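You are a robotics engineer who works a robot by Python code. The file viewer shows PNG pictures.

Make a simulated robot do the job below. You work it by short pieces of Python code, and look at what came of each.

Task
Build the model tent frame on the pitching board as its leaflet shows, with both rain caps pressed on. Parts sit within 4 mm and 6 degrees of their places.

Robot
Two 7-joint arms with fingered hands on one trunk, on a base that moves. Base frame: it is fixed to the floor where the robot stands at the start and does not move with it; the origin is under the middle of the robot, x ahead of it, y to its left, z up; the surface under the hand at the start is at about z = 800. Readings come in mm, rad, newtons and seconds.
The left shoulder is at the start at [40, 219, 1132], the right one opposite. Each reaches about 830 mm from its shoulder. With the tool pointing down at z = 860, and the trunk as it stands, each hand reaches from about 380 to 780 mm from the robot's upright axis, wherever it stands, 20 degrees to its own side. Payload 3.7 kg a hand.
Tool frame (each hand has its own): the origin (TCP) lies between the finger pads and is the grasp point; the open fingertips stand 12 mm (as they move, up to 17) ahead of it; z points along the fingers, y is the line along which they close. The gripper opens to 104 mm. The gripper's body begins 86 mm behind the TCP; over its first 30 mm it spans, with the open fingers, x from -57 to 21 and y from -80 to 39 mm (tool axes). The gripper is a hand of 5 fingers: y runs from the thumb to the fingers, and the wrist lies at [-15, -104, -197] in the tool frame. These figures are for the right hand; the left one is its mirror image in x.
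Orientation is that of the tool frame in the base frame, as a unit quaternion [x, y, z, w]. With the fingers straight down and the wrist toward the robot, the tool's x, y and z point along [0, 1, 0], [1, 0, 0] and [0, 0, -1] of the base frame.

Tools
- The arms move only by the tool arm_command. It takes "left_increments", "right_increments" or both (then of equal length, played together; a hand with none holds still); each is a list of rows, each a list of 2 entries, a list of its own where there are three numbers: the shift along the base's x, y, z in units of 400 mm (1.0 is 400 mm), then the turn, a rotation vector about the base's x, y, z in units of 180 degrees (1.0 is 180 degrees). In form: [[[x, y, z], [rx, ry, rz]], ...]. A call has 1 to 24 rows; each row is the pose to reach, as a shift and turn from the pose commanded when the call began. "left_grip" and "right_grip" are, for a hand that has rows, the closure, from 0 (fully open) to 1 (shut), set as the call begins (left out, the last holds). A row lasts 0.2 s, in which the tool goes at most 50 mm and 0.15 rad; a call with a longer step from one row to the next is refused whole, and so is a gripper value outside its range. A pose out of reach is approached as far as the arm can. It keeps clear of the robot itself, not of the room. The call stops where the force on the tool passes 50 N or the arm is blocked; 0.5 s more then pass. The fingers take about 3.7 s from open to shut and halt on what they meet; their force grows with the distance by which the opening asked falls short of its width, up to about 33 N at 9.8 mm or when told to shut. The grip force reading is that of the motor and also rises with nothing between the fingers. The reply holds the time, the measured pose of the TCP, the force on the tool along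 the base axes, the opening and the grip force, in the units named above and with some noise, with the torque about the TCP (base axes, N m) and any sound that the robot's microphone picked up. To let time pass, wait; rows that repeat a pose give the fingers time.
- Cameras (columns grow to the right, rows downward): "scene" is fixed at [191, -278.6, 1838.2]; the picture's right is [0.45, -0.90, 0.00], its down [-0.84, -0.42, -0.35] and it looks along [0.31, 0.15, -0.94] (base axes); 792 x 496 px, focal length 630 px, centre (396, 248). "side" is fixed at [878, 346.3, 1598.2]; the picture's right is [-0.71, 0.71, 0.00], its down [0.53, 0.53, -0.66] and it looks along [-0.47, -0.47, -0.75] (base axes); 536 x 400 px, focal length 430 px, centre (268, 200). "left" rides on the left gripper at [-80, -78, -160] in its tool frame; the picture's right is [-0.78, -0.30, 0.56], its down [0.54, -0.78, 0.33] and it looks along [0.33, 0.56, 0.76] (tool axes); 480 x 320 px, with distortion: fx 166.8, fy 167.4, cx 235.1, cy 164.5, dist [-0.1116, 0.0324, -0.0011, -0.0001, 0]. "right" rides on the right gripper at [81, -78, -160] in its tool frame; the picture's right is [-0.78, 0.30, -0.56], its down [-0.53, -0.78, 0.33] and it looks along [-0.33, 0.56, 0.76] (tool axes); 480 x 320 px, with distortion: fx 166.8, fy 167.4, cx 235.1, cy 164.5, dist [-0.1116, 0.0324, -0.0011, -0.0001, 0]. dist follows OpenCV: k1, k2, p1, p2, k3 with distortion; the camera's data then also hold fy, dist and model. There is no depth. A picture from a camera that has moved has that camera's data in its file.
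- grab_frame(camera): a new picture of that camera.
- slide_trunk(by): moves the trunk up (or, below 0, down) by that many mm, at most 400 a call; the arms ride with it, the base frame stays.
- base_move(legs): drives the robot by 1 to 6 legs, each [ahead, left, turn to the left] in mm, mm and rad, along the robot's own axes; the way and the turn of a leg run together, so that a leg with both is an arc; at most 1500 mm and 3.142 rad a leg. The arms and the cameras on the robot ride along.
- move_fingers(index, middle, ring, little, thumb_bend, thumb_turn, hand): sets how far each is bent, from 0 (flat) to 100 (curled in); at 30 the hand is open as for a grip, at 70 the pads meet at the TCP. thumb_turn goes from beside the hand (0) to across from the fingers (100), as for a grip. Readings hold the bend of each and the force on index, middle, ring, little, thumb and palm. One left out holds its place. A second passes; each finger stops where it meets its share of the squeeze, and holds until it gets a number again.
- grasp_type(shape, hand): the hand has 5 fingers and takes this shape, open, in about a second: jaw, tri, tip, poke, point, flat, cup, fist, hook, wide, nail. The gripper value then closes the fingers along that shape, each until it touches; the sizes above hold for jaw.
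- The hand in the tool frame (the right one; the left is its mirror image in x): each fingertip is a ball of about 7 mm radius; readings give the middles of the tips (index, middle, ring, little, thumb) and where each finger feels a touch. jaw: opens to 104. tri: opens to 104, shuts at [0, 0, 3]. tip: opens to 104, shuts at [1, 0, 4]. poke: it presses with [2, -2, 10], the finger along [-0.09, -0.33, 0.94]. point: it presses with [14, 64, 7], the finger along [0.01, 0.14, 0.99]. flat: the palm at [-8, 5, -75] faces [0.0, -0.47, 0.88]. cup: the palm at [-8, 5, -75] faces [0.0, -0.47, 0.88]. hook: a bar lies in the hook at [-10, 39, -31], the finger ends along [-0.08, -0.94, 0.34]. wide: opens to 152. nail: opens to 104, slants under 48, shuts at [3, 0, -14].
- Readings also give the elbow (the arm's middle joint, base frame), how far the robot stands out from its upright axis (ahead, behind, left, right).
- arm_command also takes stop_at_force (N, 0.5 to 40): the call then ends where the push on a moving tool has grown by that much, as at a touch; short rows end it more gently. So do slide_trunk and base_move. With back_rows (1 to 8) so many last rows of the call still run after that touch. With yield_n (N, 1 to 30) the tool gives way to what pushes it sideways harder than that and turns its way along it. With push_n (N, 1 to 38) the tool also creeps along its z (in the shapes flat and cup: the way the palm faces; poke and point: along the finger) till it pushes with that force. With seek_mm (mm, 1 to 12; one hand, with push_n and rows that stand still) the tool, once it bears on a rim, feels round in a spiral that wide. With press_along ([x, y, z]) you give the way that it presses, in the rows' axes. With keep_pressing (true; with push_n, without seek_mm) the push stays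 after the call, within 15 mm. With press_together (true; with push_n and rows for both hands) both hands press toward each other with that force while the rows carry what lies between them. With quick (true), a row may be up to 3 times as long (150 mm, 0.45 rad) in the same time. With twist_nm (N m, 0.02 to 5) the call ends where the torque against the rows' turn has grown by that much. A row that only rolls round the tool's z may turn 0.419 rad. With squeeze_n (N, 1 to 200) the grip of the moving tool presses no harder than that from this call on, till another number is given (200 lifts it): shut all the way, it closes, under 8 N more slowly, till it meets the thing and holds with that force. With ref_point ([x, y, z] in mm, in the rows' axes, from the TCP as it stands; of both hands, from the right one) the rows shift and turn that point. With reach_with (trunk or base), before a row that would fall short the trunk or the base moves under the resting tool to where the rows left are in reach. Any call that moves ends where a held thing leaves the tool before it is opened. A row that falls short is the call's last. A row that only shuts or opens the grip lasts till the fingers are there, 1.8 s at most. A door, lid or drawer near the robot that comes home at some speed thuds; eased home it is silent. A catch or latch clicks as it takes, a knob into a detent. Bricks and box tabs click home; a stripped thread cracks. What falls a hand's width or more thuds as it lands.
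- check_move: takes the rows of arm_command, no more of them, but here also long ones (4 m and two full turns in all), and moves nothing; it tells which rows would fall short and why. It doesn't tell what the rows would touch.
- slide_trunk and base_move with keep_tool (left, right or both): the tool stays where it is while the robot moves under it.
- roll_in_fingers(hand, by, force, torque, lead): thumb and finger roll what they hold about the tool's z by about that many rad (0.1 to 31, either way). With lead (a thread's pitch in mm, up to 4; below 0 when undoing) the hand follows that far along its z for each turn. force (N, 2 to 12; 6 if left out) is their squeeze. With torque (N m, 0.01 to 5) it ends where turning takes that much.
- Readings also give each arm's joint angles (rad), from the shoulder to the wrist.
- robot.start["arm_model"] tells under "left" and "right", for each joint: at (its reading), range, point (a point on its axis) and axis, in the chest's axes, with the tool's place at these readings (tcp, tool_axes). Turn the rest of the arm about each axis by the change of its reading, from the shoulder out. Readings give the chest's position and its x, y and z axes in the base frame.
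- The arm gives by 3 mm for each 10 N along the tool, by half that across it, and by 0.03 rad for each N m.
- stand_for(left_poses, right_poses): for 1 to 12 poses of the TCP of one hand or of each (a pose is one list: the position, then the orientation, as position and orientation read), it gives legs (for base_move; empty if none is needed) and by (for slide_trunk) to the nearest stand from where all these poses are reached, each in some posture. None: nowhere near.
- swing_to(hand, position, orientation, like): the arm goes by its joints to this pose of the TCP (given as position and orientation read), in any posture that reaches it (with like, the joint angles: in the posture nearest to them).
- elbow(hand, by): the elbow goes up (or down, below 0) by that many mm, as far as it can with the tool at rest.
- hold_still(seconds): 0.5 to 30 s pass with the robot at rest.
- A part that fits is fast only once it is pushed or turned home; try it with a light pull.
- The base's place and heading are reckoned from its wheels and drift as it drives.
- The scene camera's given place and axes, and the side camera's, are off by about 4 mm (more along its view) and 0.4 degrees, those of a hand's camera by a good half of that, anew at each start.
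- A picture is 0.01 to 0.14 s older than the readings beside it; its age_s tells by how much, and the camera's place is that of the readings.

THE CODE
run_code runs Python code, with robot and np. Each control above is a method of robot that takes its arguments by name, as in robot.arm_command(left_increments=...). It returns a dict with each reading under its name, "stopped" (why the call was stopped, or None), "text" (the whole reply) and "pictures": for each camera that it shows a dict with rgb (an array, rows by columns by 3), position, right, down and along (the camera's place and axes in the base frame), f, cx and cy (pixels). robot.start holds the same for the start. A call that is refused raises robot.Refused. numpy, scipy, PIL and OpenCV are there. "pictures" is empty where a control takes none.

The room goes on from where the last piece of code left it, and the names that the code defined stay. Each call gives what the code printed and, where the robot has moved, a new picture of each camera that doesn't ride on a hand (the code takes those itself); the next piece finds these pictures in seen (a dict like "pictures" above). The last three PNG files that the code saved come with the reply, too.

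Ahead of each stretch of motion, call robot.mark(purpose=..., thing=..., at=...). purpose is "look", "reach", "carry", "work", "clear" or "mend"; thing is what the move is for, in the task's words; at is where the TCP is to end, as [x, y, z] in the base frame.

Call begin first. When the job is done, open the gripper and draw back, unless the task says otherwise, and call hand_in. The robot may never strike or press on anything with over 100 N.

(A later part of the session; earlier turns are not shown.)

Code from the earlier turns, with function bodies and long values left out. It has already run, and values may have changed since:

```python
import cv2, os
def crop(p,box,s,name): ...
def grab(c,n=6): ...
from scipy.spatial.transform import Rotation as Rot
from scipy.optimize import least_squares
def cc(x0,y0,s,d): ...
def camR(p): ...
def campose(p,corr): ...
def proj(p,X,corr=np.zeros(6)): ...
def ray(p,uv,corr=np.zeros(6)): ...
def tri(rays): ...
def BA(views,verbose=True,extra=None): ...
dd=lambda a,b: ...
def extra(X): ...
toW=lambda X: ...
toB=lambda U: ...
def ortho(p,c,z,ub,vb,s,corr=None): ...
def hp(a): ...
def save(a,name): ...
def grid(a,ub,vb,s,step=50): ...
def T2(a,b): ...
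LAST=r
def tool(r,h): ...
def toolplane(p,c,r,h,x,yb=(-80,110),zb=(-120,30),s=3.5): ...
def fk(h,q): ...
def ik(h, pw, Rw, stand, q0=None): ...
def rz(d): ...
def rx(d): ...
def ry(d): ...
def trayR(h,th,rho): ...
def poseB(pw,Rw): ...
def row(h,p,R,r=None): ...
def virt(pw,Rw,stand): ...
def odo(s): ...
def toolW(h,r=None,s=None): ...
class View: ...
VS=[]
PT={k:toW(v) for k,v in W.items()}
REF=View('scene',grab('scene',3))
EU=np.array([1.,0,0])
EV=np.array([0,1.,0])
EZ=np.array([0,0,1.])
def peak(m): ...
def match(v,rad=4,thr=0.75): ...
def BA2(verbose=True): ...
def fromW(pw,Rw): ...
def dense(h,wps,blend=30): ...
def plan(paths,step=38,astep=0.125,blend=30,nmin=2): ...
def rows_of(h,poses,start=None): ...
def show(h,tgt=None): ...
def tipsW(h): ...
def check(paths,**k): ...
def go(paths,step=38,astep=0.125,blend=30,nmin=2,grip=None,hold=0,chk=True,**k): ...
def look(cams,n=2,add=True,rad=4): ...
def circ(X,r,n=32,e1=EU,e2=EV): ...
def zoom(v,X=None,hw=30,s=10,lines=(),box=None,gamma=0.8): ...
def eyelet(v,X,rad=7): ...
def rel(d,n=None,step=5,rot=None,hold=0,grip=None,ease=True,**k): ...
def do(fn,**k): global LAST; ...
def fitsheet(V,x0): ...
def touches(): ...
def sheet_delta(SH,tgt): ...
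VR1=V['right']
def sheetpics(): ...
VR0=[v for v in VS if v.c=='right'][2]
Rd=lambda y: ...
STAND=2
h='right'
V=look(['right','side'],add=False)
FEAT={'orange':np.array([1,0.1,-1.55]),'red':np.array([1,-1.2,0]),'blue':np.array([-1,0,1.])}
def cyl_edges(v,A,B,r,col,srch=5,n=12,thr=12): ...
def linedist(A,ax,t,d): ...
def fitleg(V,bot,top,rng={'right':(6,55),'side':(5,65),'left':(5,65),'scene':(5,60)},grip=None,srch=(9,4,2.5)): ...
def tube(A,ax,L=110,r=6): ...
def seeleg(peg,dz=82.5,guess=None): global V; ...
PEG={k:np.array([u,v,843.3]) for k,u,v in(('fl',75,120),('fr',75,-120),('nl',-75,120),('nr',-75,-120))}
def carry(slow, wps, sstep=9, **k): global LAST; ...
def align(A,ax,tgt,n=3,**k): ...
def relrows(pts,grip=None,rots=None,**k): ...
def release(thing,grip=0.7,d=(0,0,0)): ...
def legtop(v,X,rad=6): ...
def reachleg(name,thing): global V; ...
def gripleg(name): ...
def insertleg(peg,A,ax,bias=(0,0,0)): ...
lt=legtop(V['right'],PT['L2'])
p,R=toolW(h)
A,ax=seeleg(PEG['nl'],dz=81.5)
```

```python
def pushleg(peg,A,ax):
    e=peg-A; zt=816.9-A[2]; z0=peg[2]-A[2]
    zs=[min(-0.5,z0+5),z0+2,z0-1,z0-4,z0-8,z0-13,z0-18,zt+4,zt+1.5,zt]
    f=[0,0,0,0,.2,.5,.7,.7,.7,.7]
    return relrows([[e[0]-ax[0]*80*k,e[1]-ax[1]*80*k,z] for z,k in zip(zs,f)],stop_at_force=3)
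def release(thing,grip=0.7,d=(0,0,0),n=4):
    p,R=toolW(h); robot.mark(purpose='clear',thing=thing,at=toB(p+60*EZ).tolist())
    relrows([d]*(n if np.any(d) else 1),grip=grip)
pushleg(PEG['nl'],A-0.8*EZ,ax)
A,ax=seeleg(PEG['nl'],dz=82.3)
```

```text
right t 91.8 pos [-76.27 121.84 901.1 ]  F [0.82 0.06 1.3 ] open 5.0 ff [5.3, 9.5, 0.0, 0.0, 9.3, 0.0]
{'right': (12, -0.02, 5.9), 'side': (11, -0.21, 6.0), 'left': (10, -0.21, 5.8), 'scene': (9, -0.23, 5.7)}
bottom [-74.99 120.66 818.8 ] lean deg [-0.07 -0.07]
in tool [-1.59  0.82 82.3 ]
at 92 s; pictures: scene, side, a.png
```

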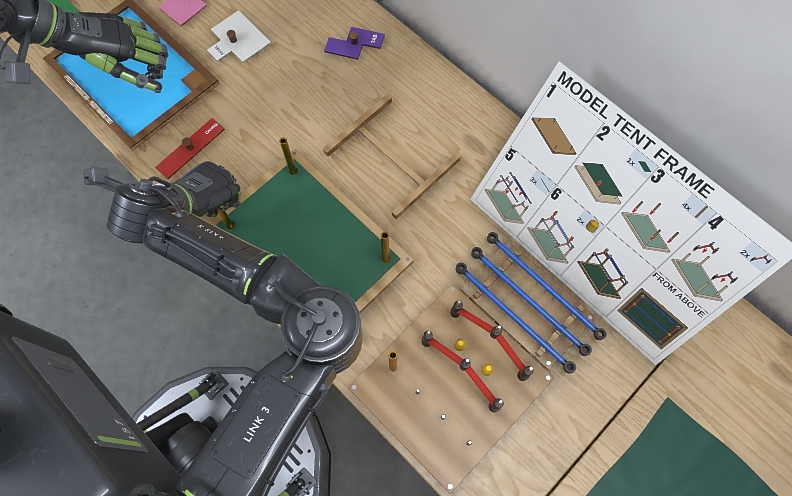

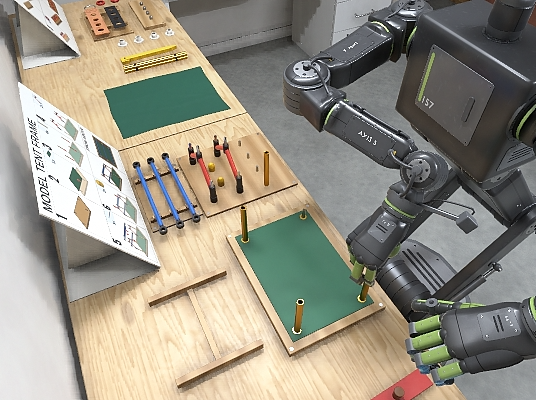

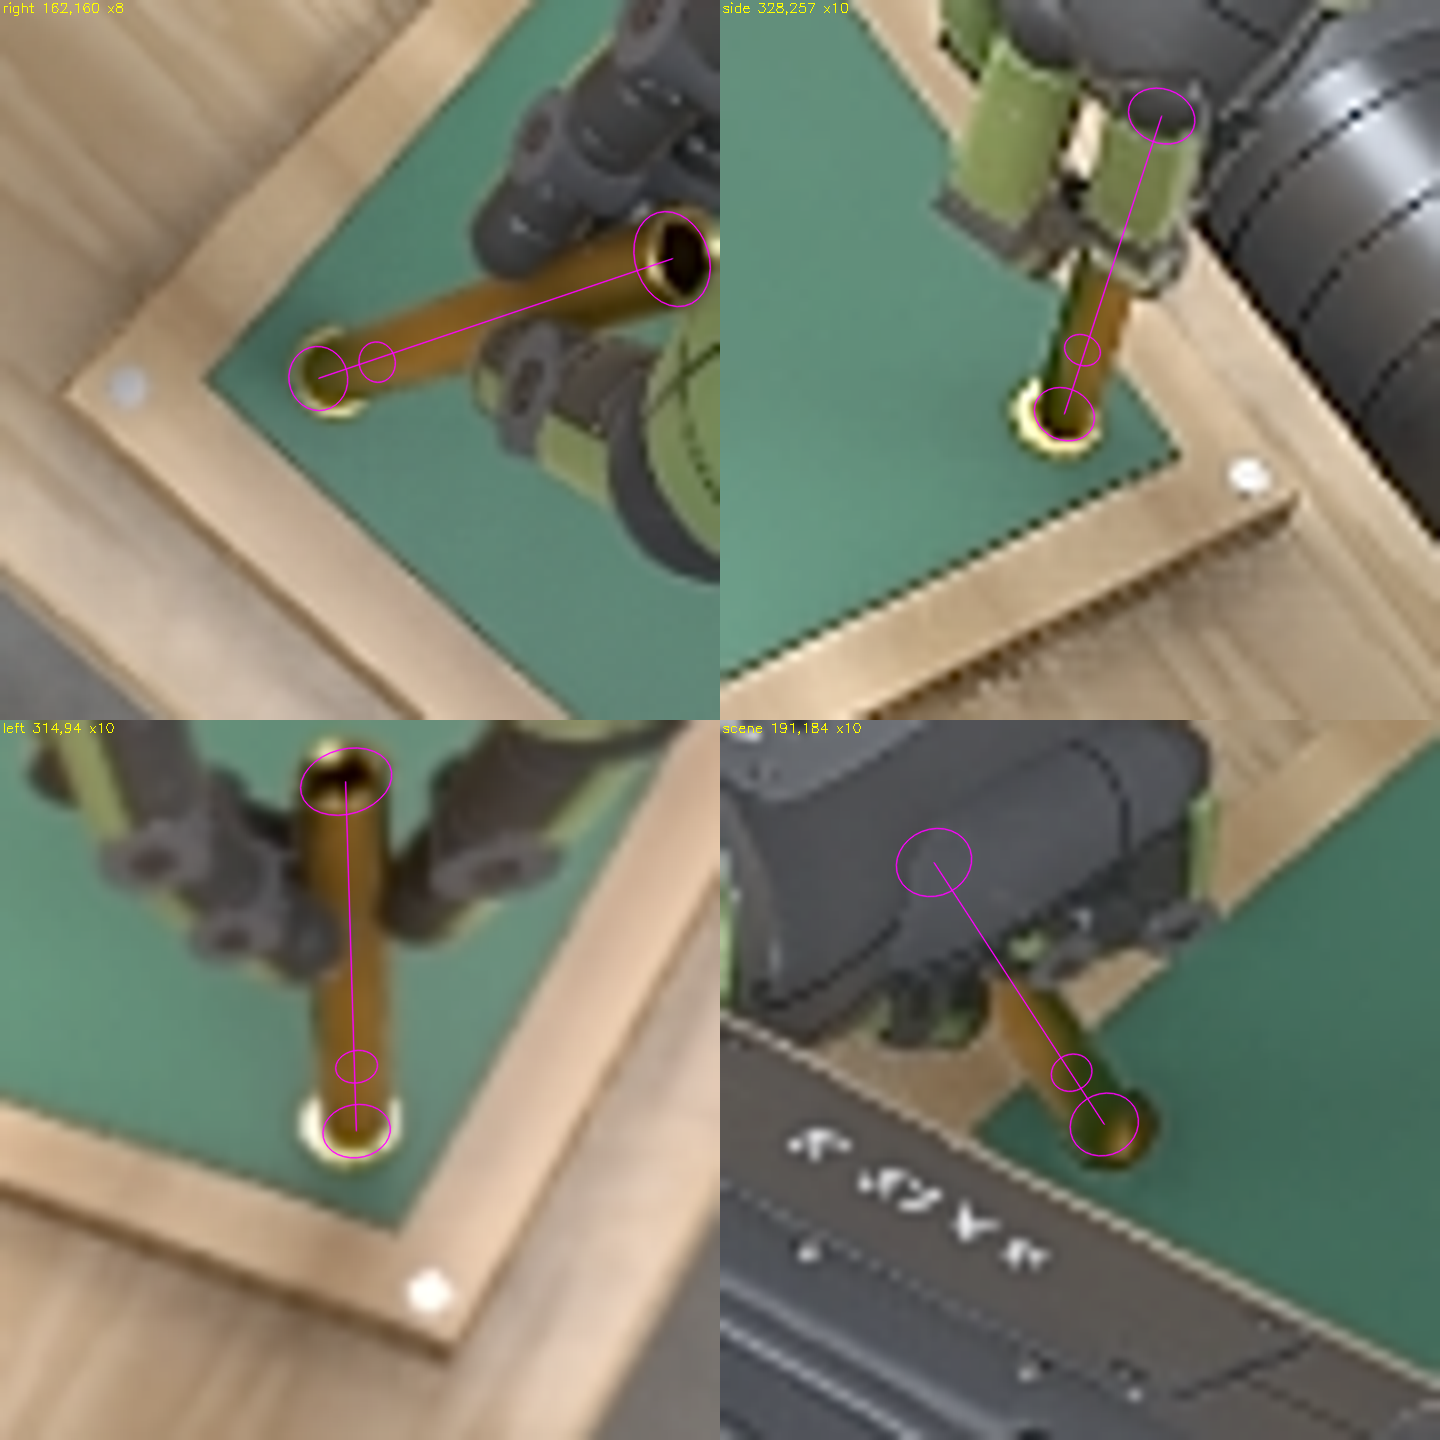

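```python
release('third leg of the tent frame')
reachleg('L1','fourth leg of the tent frame')
lt=legtop(V['right'],PT['L1']); assert lt is not None and np.linalg.norm(lt-PT['L1'])<2.5
PT['L1']=(PT['L1']+lt)/2
assert gripleg('L1')
robot.mark(purpose='carry',thing='fourth leg of the tent frame',at=toB([-75,-120,899]).tolist())
p,R=toolW(h); dz=p[2]-808.3
carry(30,[([p[0],p[1],965],R),([-74.5,-120,965],Rd(10)),([-74.5,-120,934],Rd(10))],step=30,blend=28)
touches()
A,ax=seeleg(PEG['nr'],dz=dz)
```

```text
right t 93.3 pos [-76.33 122.03 900.9 ]  F [ 0.08 -0.21  0.49] open 32.1 ff [0.0, 0.1, 0.1, 0.0, 0.1, 0.1]
right t 96.8 pos [ -47.94 -262.87  891.7 ] err [ 0.83 -2.    1.7 ] rot [0.   0.   0.28] F [ 0.38 -0.19 -0.6 ] open 32.1 ff [0.0, 0.1, 0.0, 0.0, 0.0, 0.0]
[[ 22.79   6.32 -29.54]
 [ 22.57 -10.48 -30.84]
 [-24.07  -1.92 -29.64]] [ -49.02 -260.19  918.14]
right t 98.1 pos [ -48.92 -260.88  892.2 ]  F [ 0.09 -0.07  0.39] open 0.4 ff [1.0, 1.5, 0.0, 0.1, 2.5, 0.1]
['right_touch: [[4.7, 3.3, 4.8], [-4.8, 3.6, 4.8], -, -, [0.2, -6.4, 4.0]]']
right t 101.2 pos [ -74.51 -119.6   930.  ] err [-0.01  0.4  -4.  ] rot [ 0.1  -0.06  0.08] F [ 0.92  0.41 -1.2 ] open 4.6 ff [4.4, 7.3, 0.0, 0.0, 8.7, 0.0]
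['right_touch: [[5.1, 5.0, 4.5], [-5.5, 5.3, 3.0], -, -, [0.3, -4.7, 3.2]]']
{'right': (12, 0.11, 6.0), 'side': (11, 0.02, 6.2), 'left': (4, -0.87, 6.1)}
bottom [ -75.77 -118.61  846.1 ] lean deg [ 1.18 -0.83]
in tool [ 1.06 -1.18 83.9 ]
at 101 s; pictures: scene, side, a.png
```

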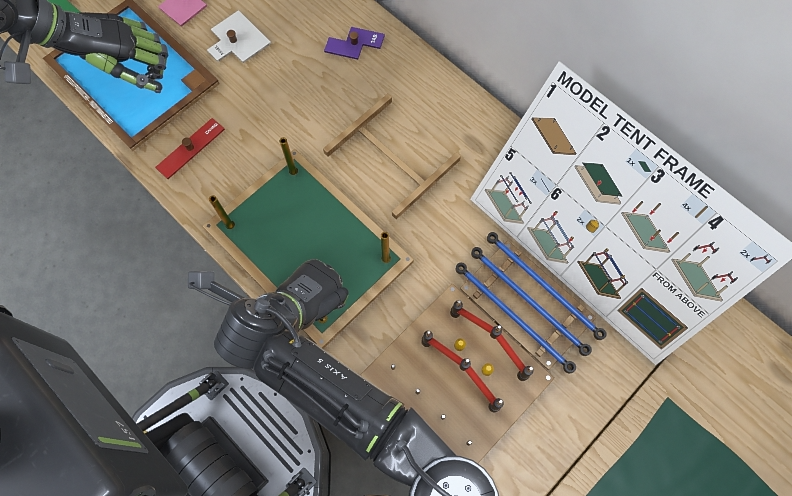

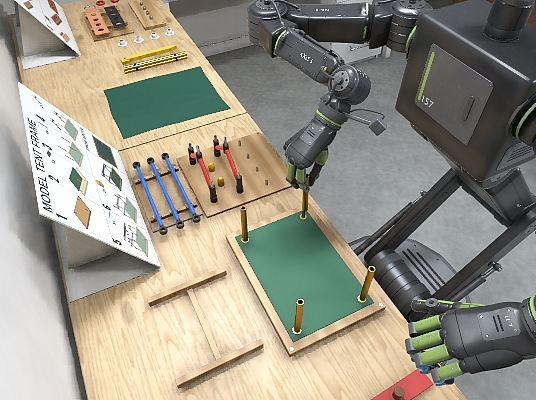

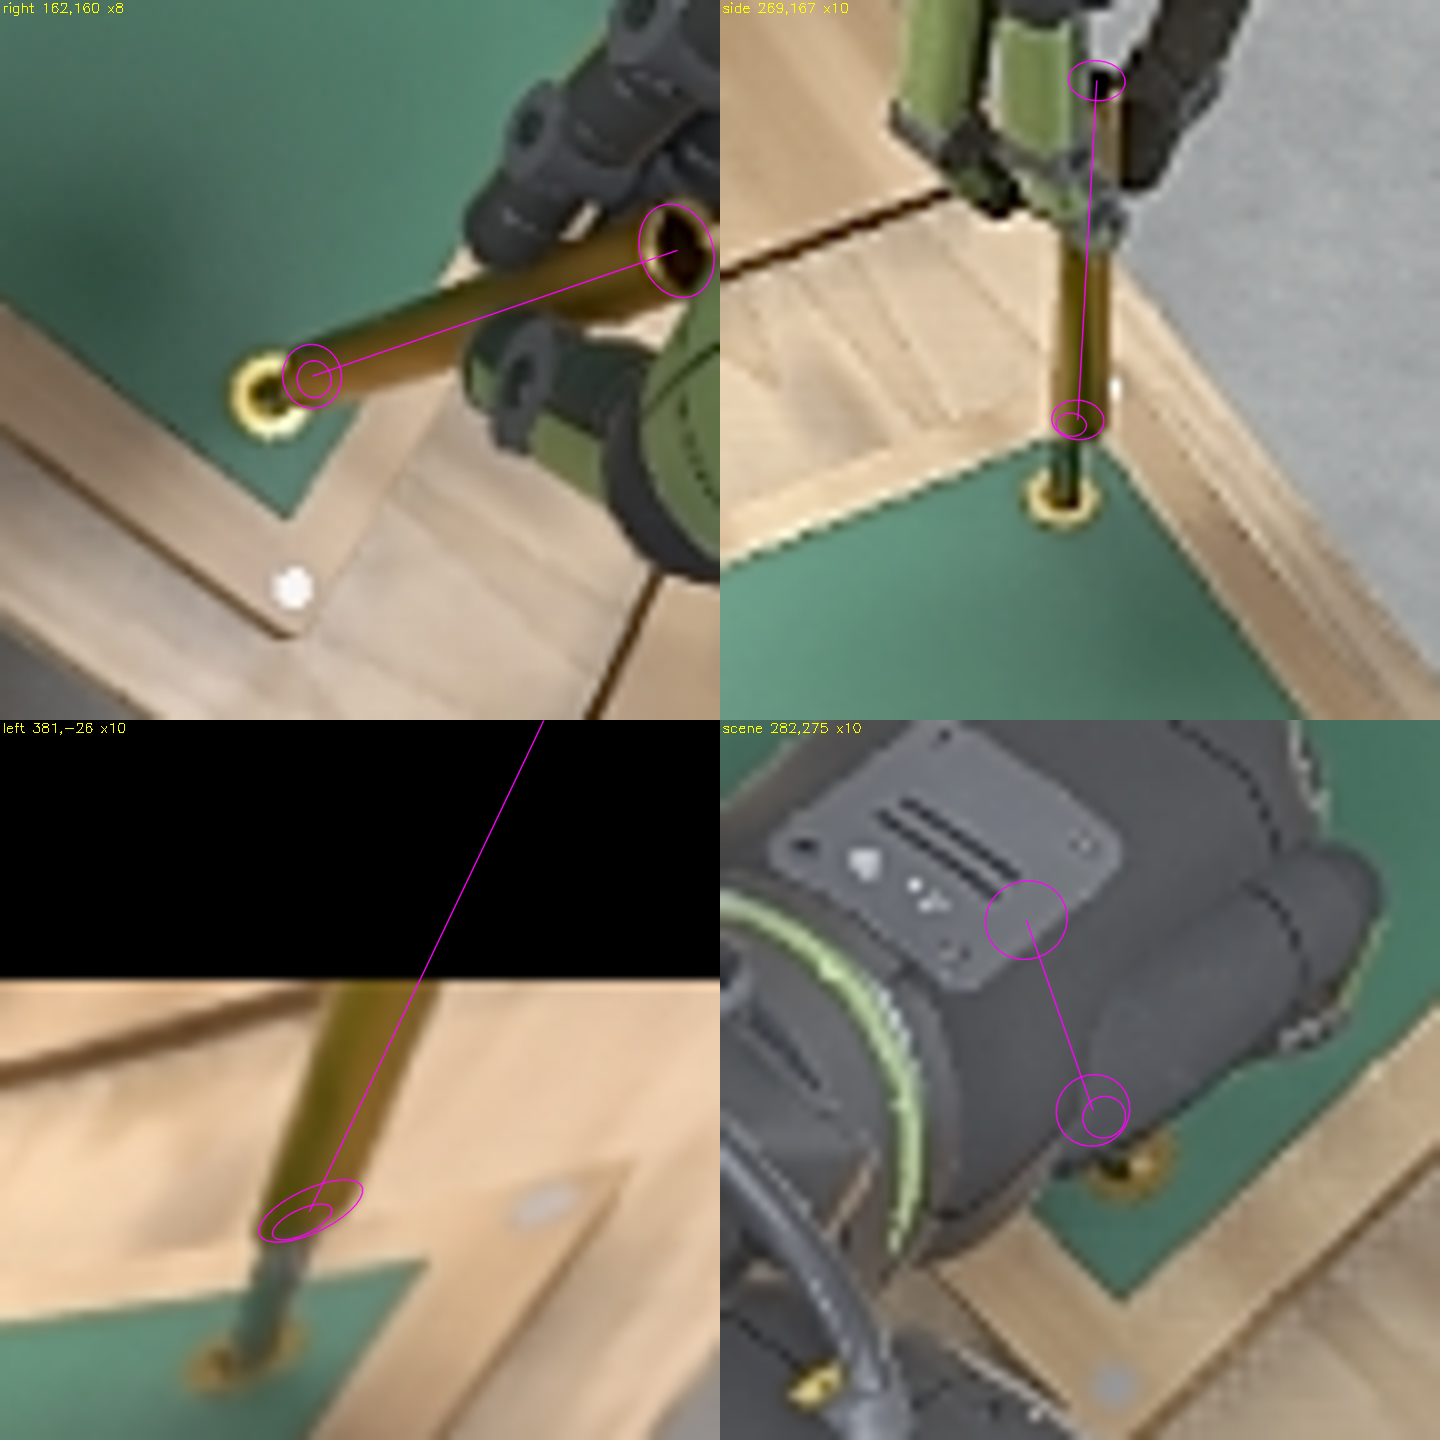

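```python
t_,R_=tool(LAST,h); CMD=[t_+[0,0,1.8],R_]
def do(fn,**k):
    global LAST,CMD
    LAST=getattr(robot,fn)(**k)
    t_,R_=tool(LAST,'right')
    if fn=='arm_command' and 'right_increments' in k:
        if LAST.get('stopped') or 'push_n' in k or 'yield_n' in k or 'commanded pose' in LAST['text']: CMD=[t_,R_]
        else:
            r=k['right_increments'][-1]; t=CMD[0]+np.array(r[0])*400; R=Rot.from_rotvec(np.array(r[1])*np.pi).as_matrix()@CMD[1]
            w=0.25 if np.linalg.norm(LAST['right_force'])<2.5 else 0
            CMD=[t+w*(t_-t),Rot.from_rotvec(w*Rot.from_matrix(R_@R.T).as_rotvec()).as_matrix()@R]
    for l in LAST['text'].split('\n'):
        if not any(l.startswith(s) for s in('time_s','left_','right_','trunk','robot x','stands out','chest','left joints','right joints')): print('>>',l)
    return LAST
def rows_of(h,poses,start=None):
    t0,Ra=start or (CMD if h=='right' else tool(LAST,h)); o=[]
    for p,R in poses:
        p,R=fromW(p,R); o.append([((p-t0)/400).tolist(),(Rot.from_matrix(R@Ra.T).as_rotvec()/np.pi).tolist()])
    return o
def lag():
    A_,_=odo(STAND); return A_@(tool(LAST,h)[0]-CMD[0])
pushleg(PEG['nr'],A+1.3*EZ,ax)
A,ax=seeleg(PEG['nr'],dz=dz); print(lag())
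```

```text
right t 103.4 pos [ -75.74 -121.59  901.  ]  F [ 0.29 -0.85  0.4 ] open 4.6 ff [4.7, 8.5, 0.1, 0.0, 8.8, 0.0]
{'right': (12, 0.02, 6.0), 'side': (11, 0.04, 6.1), 'left': (9, -0.07, 6.1)}
bottom [ -74.37 -119.41  817.1 ] lean deg [-0.13 -0.87]
in tool [ 1.78  1.62 83.9 ]
[-0.63 -1.06 -0.22]
at 103 s; pictures: scene, side, a.png
```

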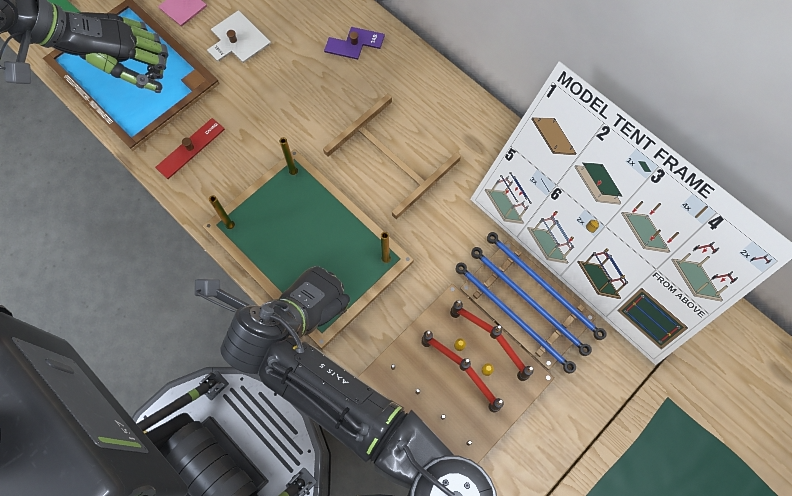

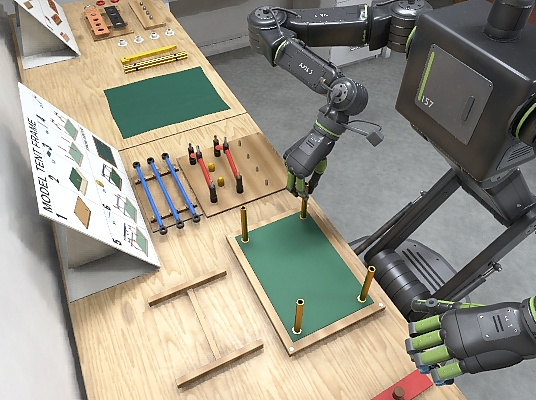

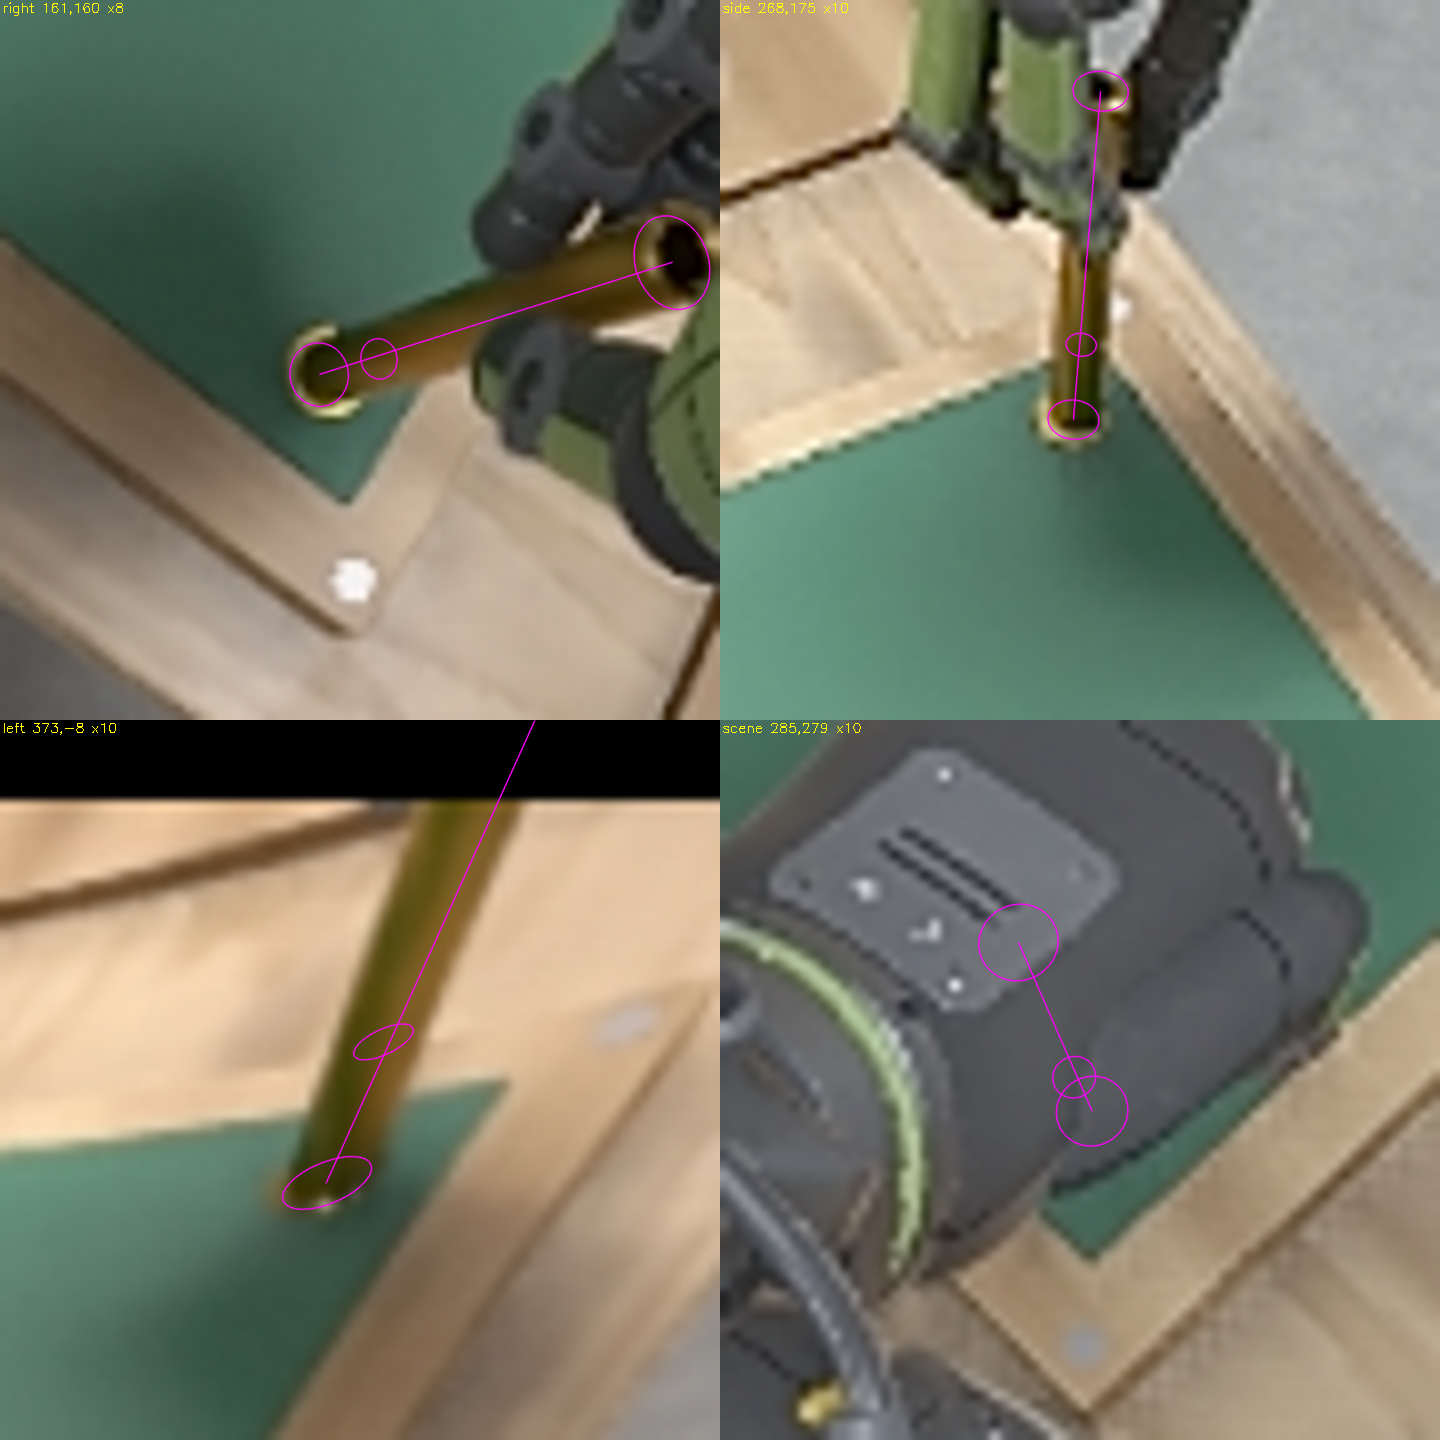

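```python
BA2(5)
for k in PT:
    if k[0] in'GKR': print(k,PT[k])
RV=[v for v in VS if v.c=='right']
def vplane(v,X,e1,hw,hh,s,step=10):
    a,_=v.patch(X,e1,-EZ,hw,s,hh); a=np.ascontiguousarray((255*(np.clip(a,0,255)/255)**0.7).astype(np.uint8))
    for z in range(int(np.ceil((X[2]-hh)/step))*step,int(X[2]+hh),step):
        y=int(round((X[2]+hh-z)*s)); a[min(y,a.shape[0]-1),::5]=(255,0,255); cv2.putText(a,str(z),(0,y),0,0.4,(255,255,0),1)
    for x in (-75,0,75):
        if abs(x)<hw: a[::5,int((x+hw)*s)]=(255,0,255)
    return a
save(np.vstack([vplane(v,np.array([22,-344.7,868]),-EV,100,68,6) for v in (RV[-4],RV[-2])]),'a.png')
save(np.hstack([vplane(v,np.array([u,vv,868]),-EU,22,68,8) for v,u,vv in ((VR1,22,-269.7),(VR1,22,-344.7),(VR0,92,-344.7),(VR1,57,-314))]),'b.png')
```

```text
scene [-3.12 -2.21 -7.78  0.35 -0.05 -0.14] sd [0.77 0.83 1.3 ]
side [ 2.18 -1.18 -0.98  0.84 -2.08  1.45] sd [0.91 1.14 0.91]
left [ 2.25  1.27 -1.92 -3.97  1.69  0.3 ] sd [0.59 0.3  1.08]
right [-0.08 -0.23  4.87  4.72 -1.4  -2.83] sd [0.6  0.24 1.03]
off [[0.87, 0.33, -1.66], [-0.51, 4.29, 0.38], [-0.02, 1.71, -0.33]] sd [0.38 0.23 0.9 ] table 799.24 peg 843.17
right 2 42 med 0.06 [ 0.26  0.08 -0.23  0.09  1.27  1.87]
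right 2 21 med 0.04 [-0.12  0.16  0.06 -1.02 -0.59 -0.73]
right 2 30 med 0.05 [-0.59 -0.1   0.11  0.56 -2.66 -2.16]
right 2 34 med 0.05 [ 0.06 -0.01 -0.26  0.6   0.31  0.94]
right 2 38 med 0.07 [ 0.23 -0.01  0.72 -1.4  -0.01  0.5 ]
G1l [  22.05 -269.91  876.3 ]
G1m [  22.34 -344.74  926.71]
G1r [  22.65 -420.2   876.51]
G2l [  92.14 -270.01  875.98]
G2m [  92.55 -345.    926.22]
K1 [  55.48 -313.34  830.5 ]
K2 [  57.72 -372.65  829.21]
Knl [ 138.53 -252.59  805.95]
R1l [ 153.37 -225.    821.16]
R1r [ 153.7  -464.95  821.18]
R2l [ 193.2  -224.87  821.18]
R2r [ 193.73 -464.76  821.17]
R3l [ 233.3  -225.36  821.14]
R3r [ 231.53 -465.26  821.17]
G2r [  91.91 -421.08  875.37]
at 103 s; pictures: a.png, b.png
```

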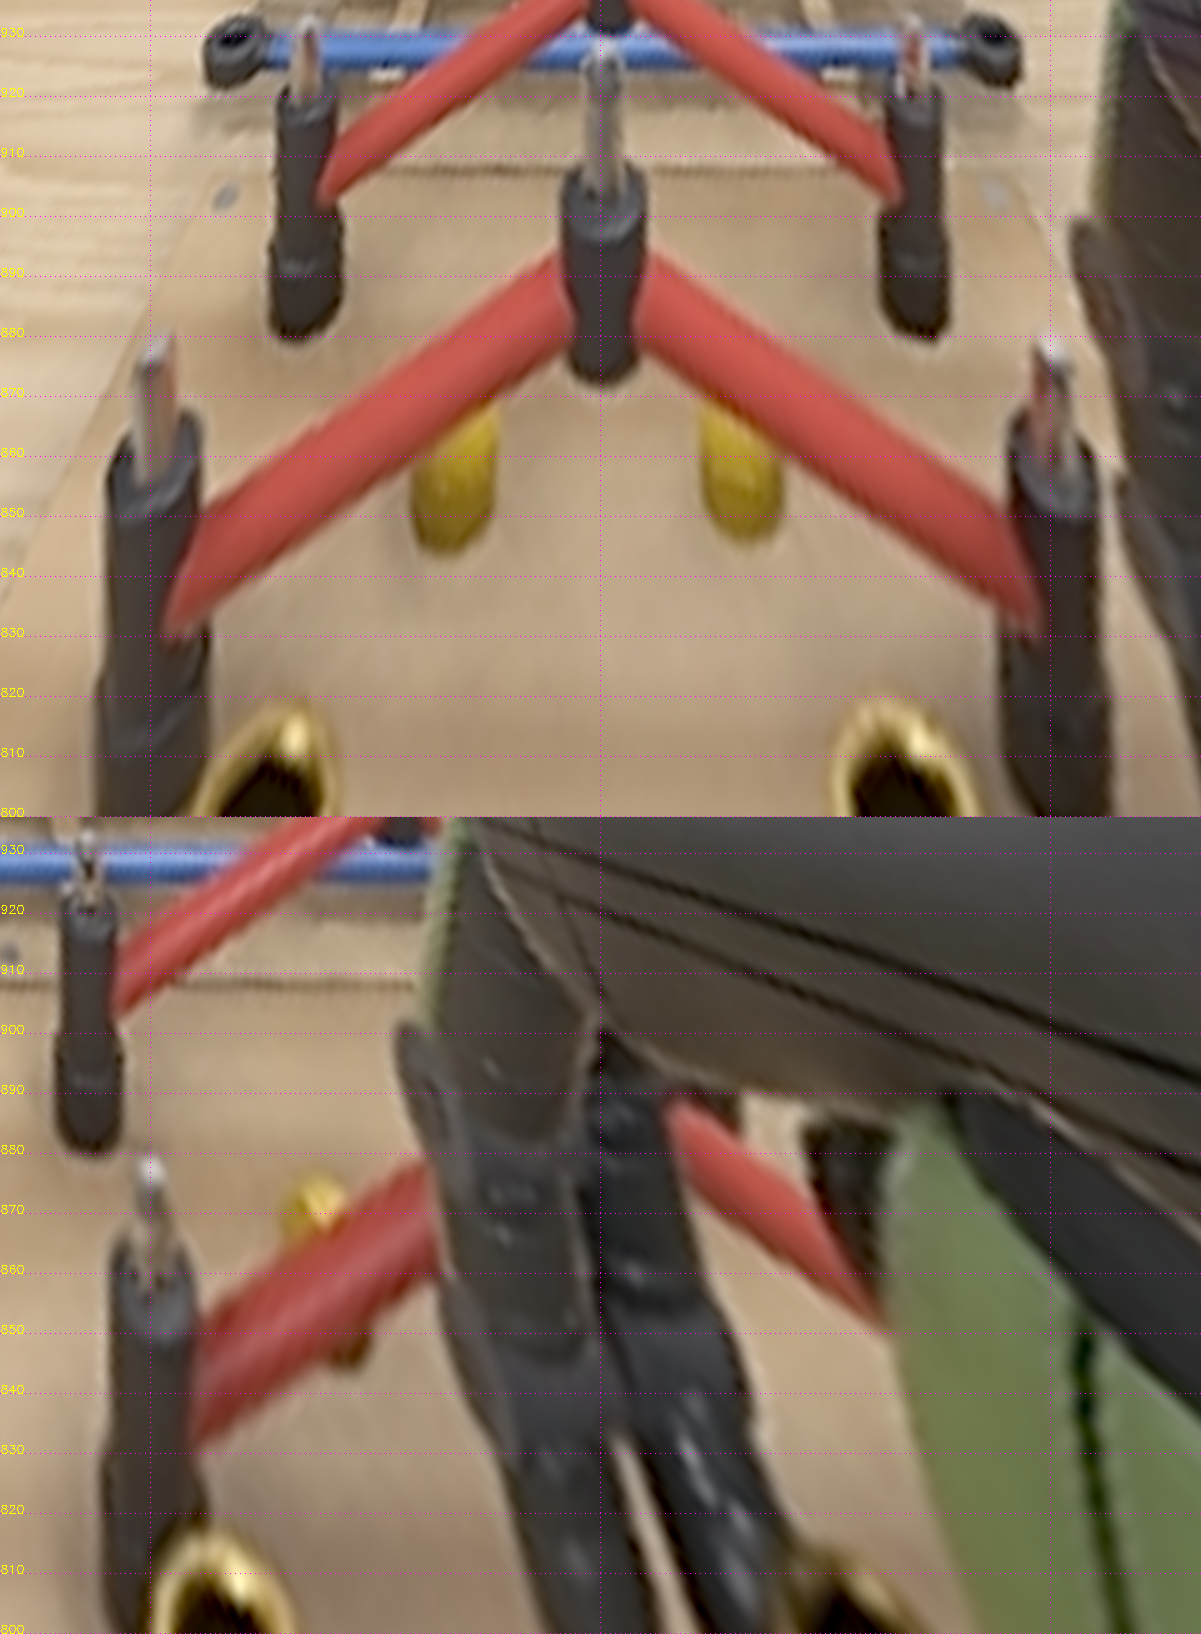

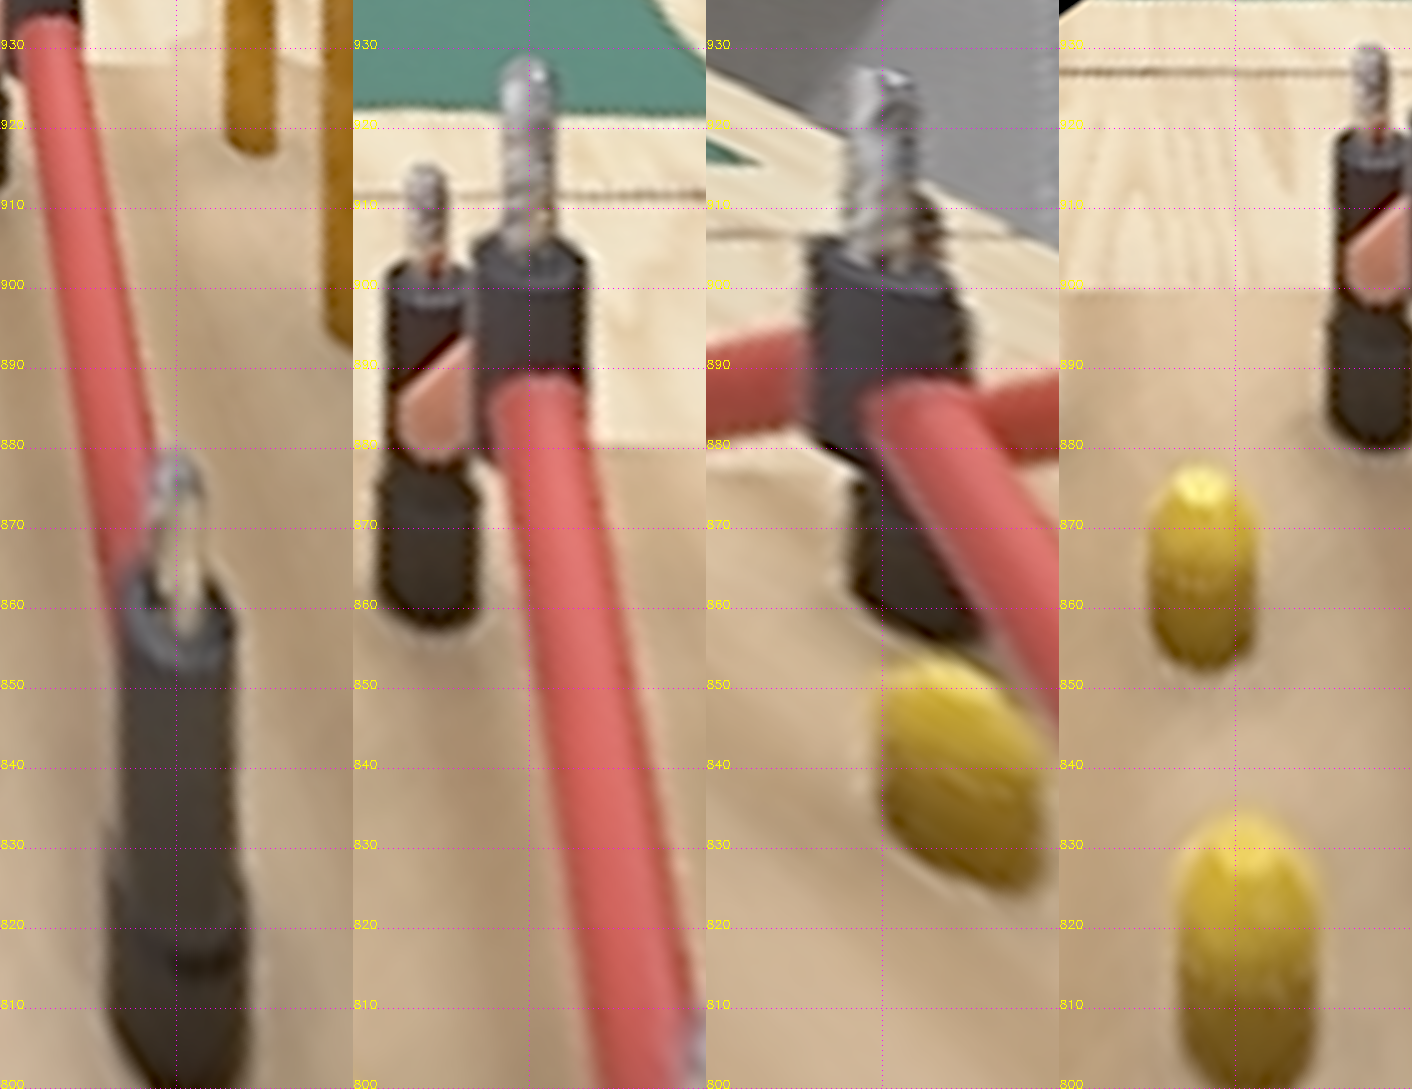

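```python
FEAT['dark']=-np.array([.6,.9,.5])
GP=dict(z0=891.,z1=836.)
def gsegs():
    z0,z1=GP['z0']-826,GP['z1']-826; o=[]
    for s in(1,-1):
        f=lambda x:np.array([0,s*x,z0+(z1-z0)*x/75])
        o.append((f(20),f(62),5.5,'red',10)); o.append((np.array([0,s*75,4.]),np.array([0,s*75,28.]),7.2,'dark',5))
    return o
# calibrate the rafters on the resting gables
E=[]
for G in(PT['G1m'],PT['G2m']):
    for v in [VS[1],REF,RV[0],RV[1],RV[-6],RV[-4]]:
        for a,b,r_,col,n in gsegs():
            if col=='red':
                o=np.r_[G[:2],826]; E+=[(o,np.sign(a[1]),e) for e in cyl_edges(v,a+o,b+o,r_,col,3,n)]
def f(x):
    return [linedist(o+[0,0,x[0]-826],np.array([0,s*75,x[1]-x[0]])/np.hypot(75,x[1]-x[0]),e[0],e[1])/.3 for o,s,e in E]
s_=least_squares(f,[891,836],loss='soft_l1'); print(len(E),s_.x,np.std(s_.fun)*.3,np.median([e[2][3] for e in E])); GP['z0'],GP['z1']=s_.x
release('fourth leg of the tent frame',grip=0.66)
def reachg(G,thing,zt=985):
    global V
    p,R=toolW(h); robot.mark(purpose='reach',thing=thing,at=toB([G[0],G[1],891]).tolist())
    go({h:[([p[0],p[1],zt],R),([G[0],G[1],985],Rd(0)),([G[0],G[1],891],Rd(0))]},step=38,blend=35)
    V=look(['right','side','scene','left']); print(tipsW(h)[[0,1,4]]-[G[0],G[1],0],lag())
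    save(np.hstack([zoom(V['right'],box=(130,130,310,290),s=5,lines=[circ(G,3)]),zoom(V['side'],G-30*EZ,40,10)]),'a.png')
reachg(PT['G1m'],'first gable of the tent frame')
```

```text
214 [890.74 836.17] 0.4620454517775519 5.352183135220388
right t 104.9 pos [ -75.52 -121.59  901.2 ]  F [-0.03 -0.15 -0.36] open 35.8 ff [0.0, 0.0, 0.0, 0.0, 0.0, 0.0]
right t 107.9 pos [  22.21 -344.39  889.7 ] err [-0.13  0.35 -1.3 ] rot [-0.19  0.13 -0.03] F [ 0.13 -0.7  -0.3 ] open 35.7 ff [0.0, 0.1, 0.0, 0.0, 0.1, 0.0]
[[ 25.26   9.33 886.11]
 [ 24.15  -9.67 885.48]
 [-26.24  -0.44 886.66]] [-0.1   0.26 -0.97]
at 108 s; pictures: scene, side, a.png
```

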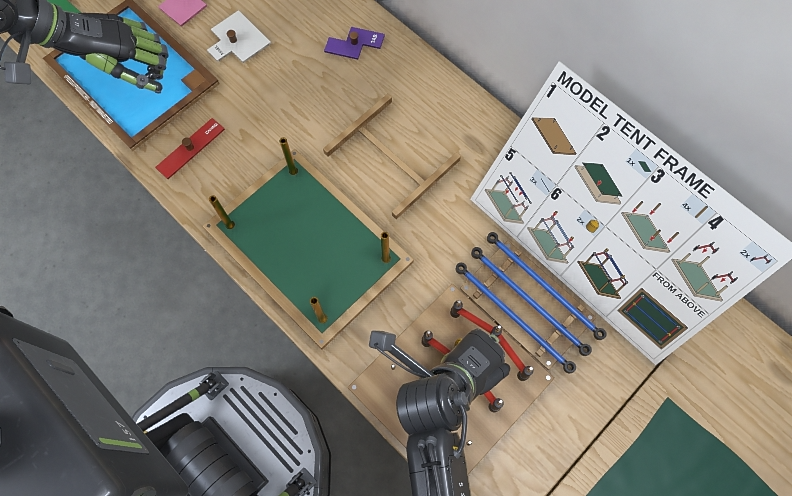

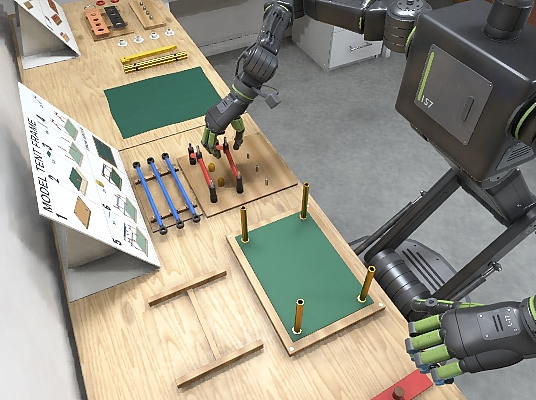

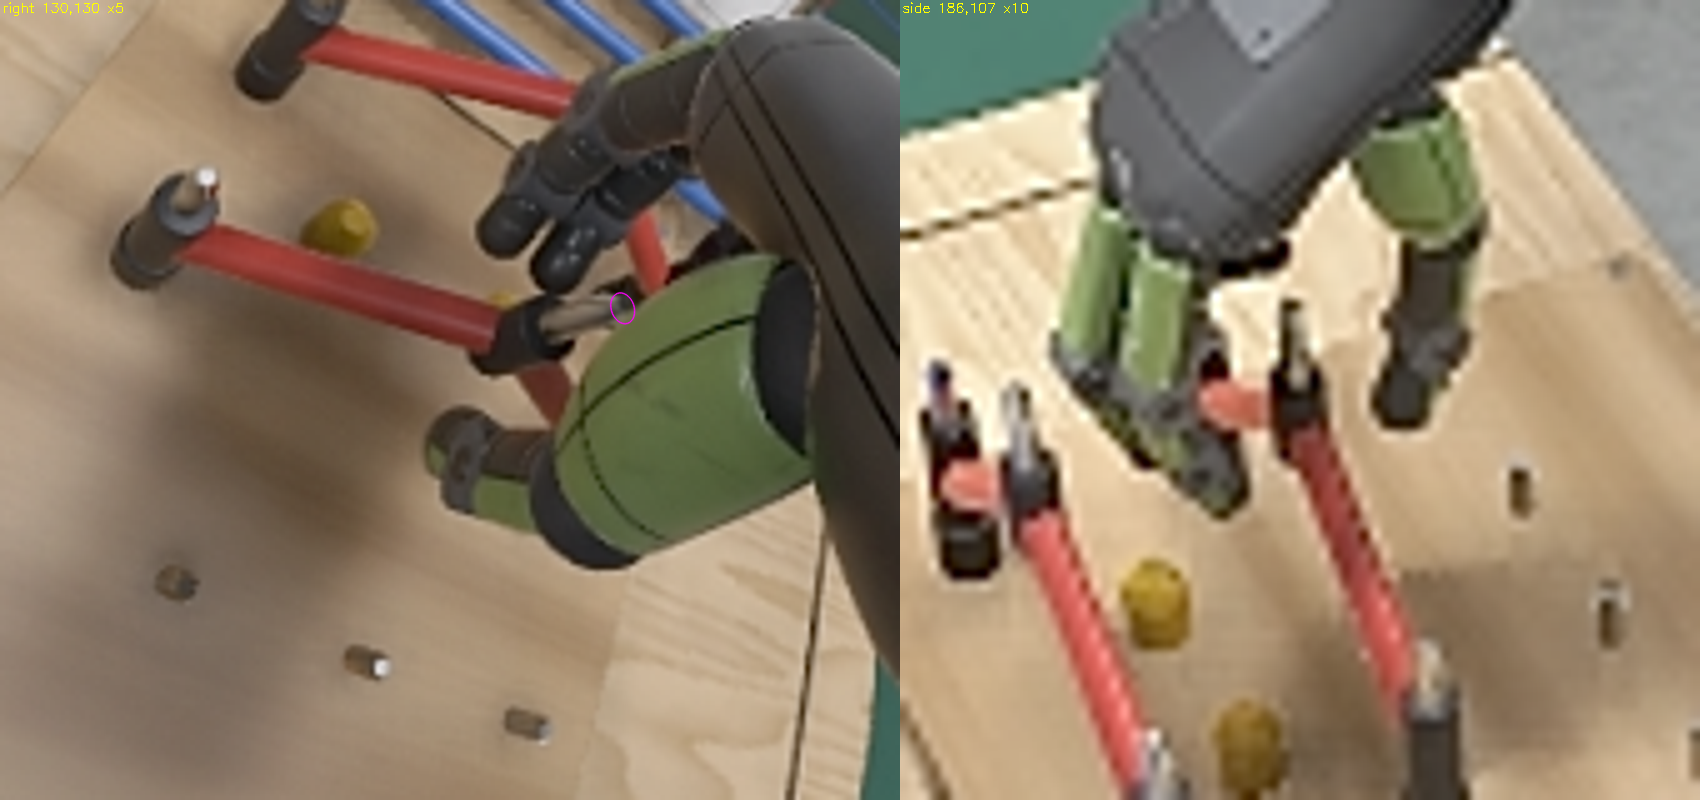

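```python
def legtops(V,keys):
    o={}
    for k in keys:
        A,ax=fitleg(V,np.r_[PEG[k][:2],817.3],np.r_[PEG[k][:2],927.3],rng={'side':(15,95),'scene':(20,90),'left':(15,95),'right':(15,95)},srch=(5,2.5))
        o[k]=A+110*ax; print(k,o[k],[legtop(V[c],o[k]) for c in('scene','side')])
    return o
LT=legtops({c:V[c] for c in('side','scene','left')},PEG)
rel({h:[0,0,1]},n=1,hold=8,grip=1.0,squeeze_n=14); touches(); print(LAST['right_fingertips'],LAST['right_ft_torque'])
def fitseg(V,segs,t0,Rg,srch=(7,3,2.5),wt={'left':0.8},prior=(3,3,3,.15,.15,.15),piv=np.zeros(3)):
    x=np.zeros(6)
    def un(x):
        R=Rot.from_rotvec(x[3:]).as_matrix()@Rg; return t0+Rg@piv+x[:3]-R@piv,R
    for sr in srch:
        t,R=un(x); E=[(c,i,e) for c,v in V.items() for i,(a,b,r_,col,n) in enumerate(segs) if col!='dark' or sr<4 for e in cyl_edges(v,t+R@a,t+R@b,r_,col,sr,n)]
        def f(x):
            t,R=un(x); L=[(t+R@a,R@(b-a)/np.linalg.norm(b-a)) for a,b,*_ in segs]
            return np.r_[[linedist(*L[i],e[0],e[1])/wt.get(c,0.4) for c,i,e in E],x/prior]
        s=least_squares(f,x,loss='soft_l1',x_scale=[1,1,1,.01,.01,.01]); x=s.x
    st={}
    for (c,i,e),r_ in zip(E,s.fun): st.setdefault((c,i),[]).append(r_*wt.get(c,0.4))
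    print({f'{c[:2]}{i}':(len(r_),round(float(np.median(r_)),1)) for (c,i),r_ in st.items()})
    return un(x)
def glines(t,R,sp=0):
    o=[]
    for s in(1,-1): o+=[circ(t+R@[0,75*s,z],r_,e1=R[:,0],e2=R[:,1]) for z,r_ in((0,7.2),(32,7.2),(50.5,2))]+([circ(t+R@[0,75*s,-sp],2)] if sp else [])
    return o+[circ(t+R@[0,0,100.7],2)]
V=look(['right','side','scene'],add=False)
tg,Rg=fitseg(V,gsegs(),np.r_[PT['G1m'][:2],826],np.eye(3)); print(tg,Rot.from_matrix(Rg).as_rotvec(degrees=True))
p,R=toolW(h); GIN=(R.T@(tg-p),R.T@Rg)
save(np.hstack([zoom(V['right'],box=(130,130,310,290),s=5,lines=glines(tg,Rg)),zoom(V['side'],tg+50*EZ,40,10,glines(tg,Rg))]),'a.png')
```

```text
{'side': (12, -0.08, 6.1), 'scene': (12, 0.01, 6.0), 'left': (12, -0.03, 5.7)}
bottom [ 75.15 120.11 817.3 ] lean deg [-0.01 -0.09]
fl [ 75.13 119.92 927.3 ] [array([ 74.61, 119.45, 927.3 ]), array([ 75.07, 120.17, 927.3 ])]
{'side': (12, -0.0, 6.1), 'scene': (12, 0.0, 6.0), 'left': (12, -0.07, 6.0)}
bottom [  75.59 -119.91  817.3 ] lean deg [-0.11 -0.02]
fr [  75.38 -119.95  927.3 ] [array([  75.08, -120.3 ,  927.3 ]), array([  75.39, -119.6 ,  927.3 ])]
{'side': (12, -0.16, 6.0), 'scene': (12, -0.2, 5.9), 'left': (12, -0.62, 5.9)}
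bottom [-75.42 120.61 817.3 ] lean deg [ 0.2  -0.04]
nl [-75.02 120.53 927.3 ] [array([-75.06, 119.65, 927.3 ]), array([-74.99, 120.57, 927.3 ])]
{'side': (12, -0.08, 6.3), 'scene': (12, -0.18, 6.0), 'left': (6, -0.36, 6.0)}
bottom [ -74.28 -118.65  817.3 ] lean deg [-0.55 -0.84]
nr [ -75.33 -120.26  927.28] [array([ -75.13, -120.07,  927.28]), array([ -74.77, -119.17,  927.28])]
right t 110.2 pos [  22.68 -343.28  891.5 ]  F [ 0.21  0.12 -0.05] open 8.6 ff [5.9, 6.1, 0.1, 0.0, 12.0, 0.1]
['right_touch: [[7.8, 4.8, 5.1], [-6.9, 4.9, 4.6], -, -, [0.3, -7.5, 2.4]]']
[[9.4, 10.0, 4.9], [-8.2, 9.9, 3.2], [-24.9, -6.9, -61.1], [-36.1, -8.3, -67.8], [-0.6, -12.8, 2.5]] [-0.03, -0.01, -0.03]
{'ri0': (10, 0.2), 'ri1': (4, -0.2), 'si0': (9, -0.1), 'si1': (5, -0.1), 'si2': (2, -0.4), 'si3': (2, 0.2), 'sc0': (6, -0.5), 'sc1': (3, 0.1), 'sc2': (3, -0.1), 'sc3': (3, 1.0)}
[  21.48 -344.38  825.45] [1.94 0.67 0.28]
at 110 s; pictures: scene, side, a.png
```

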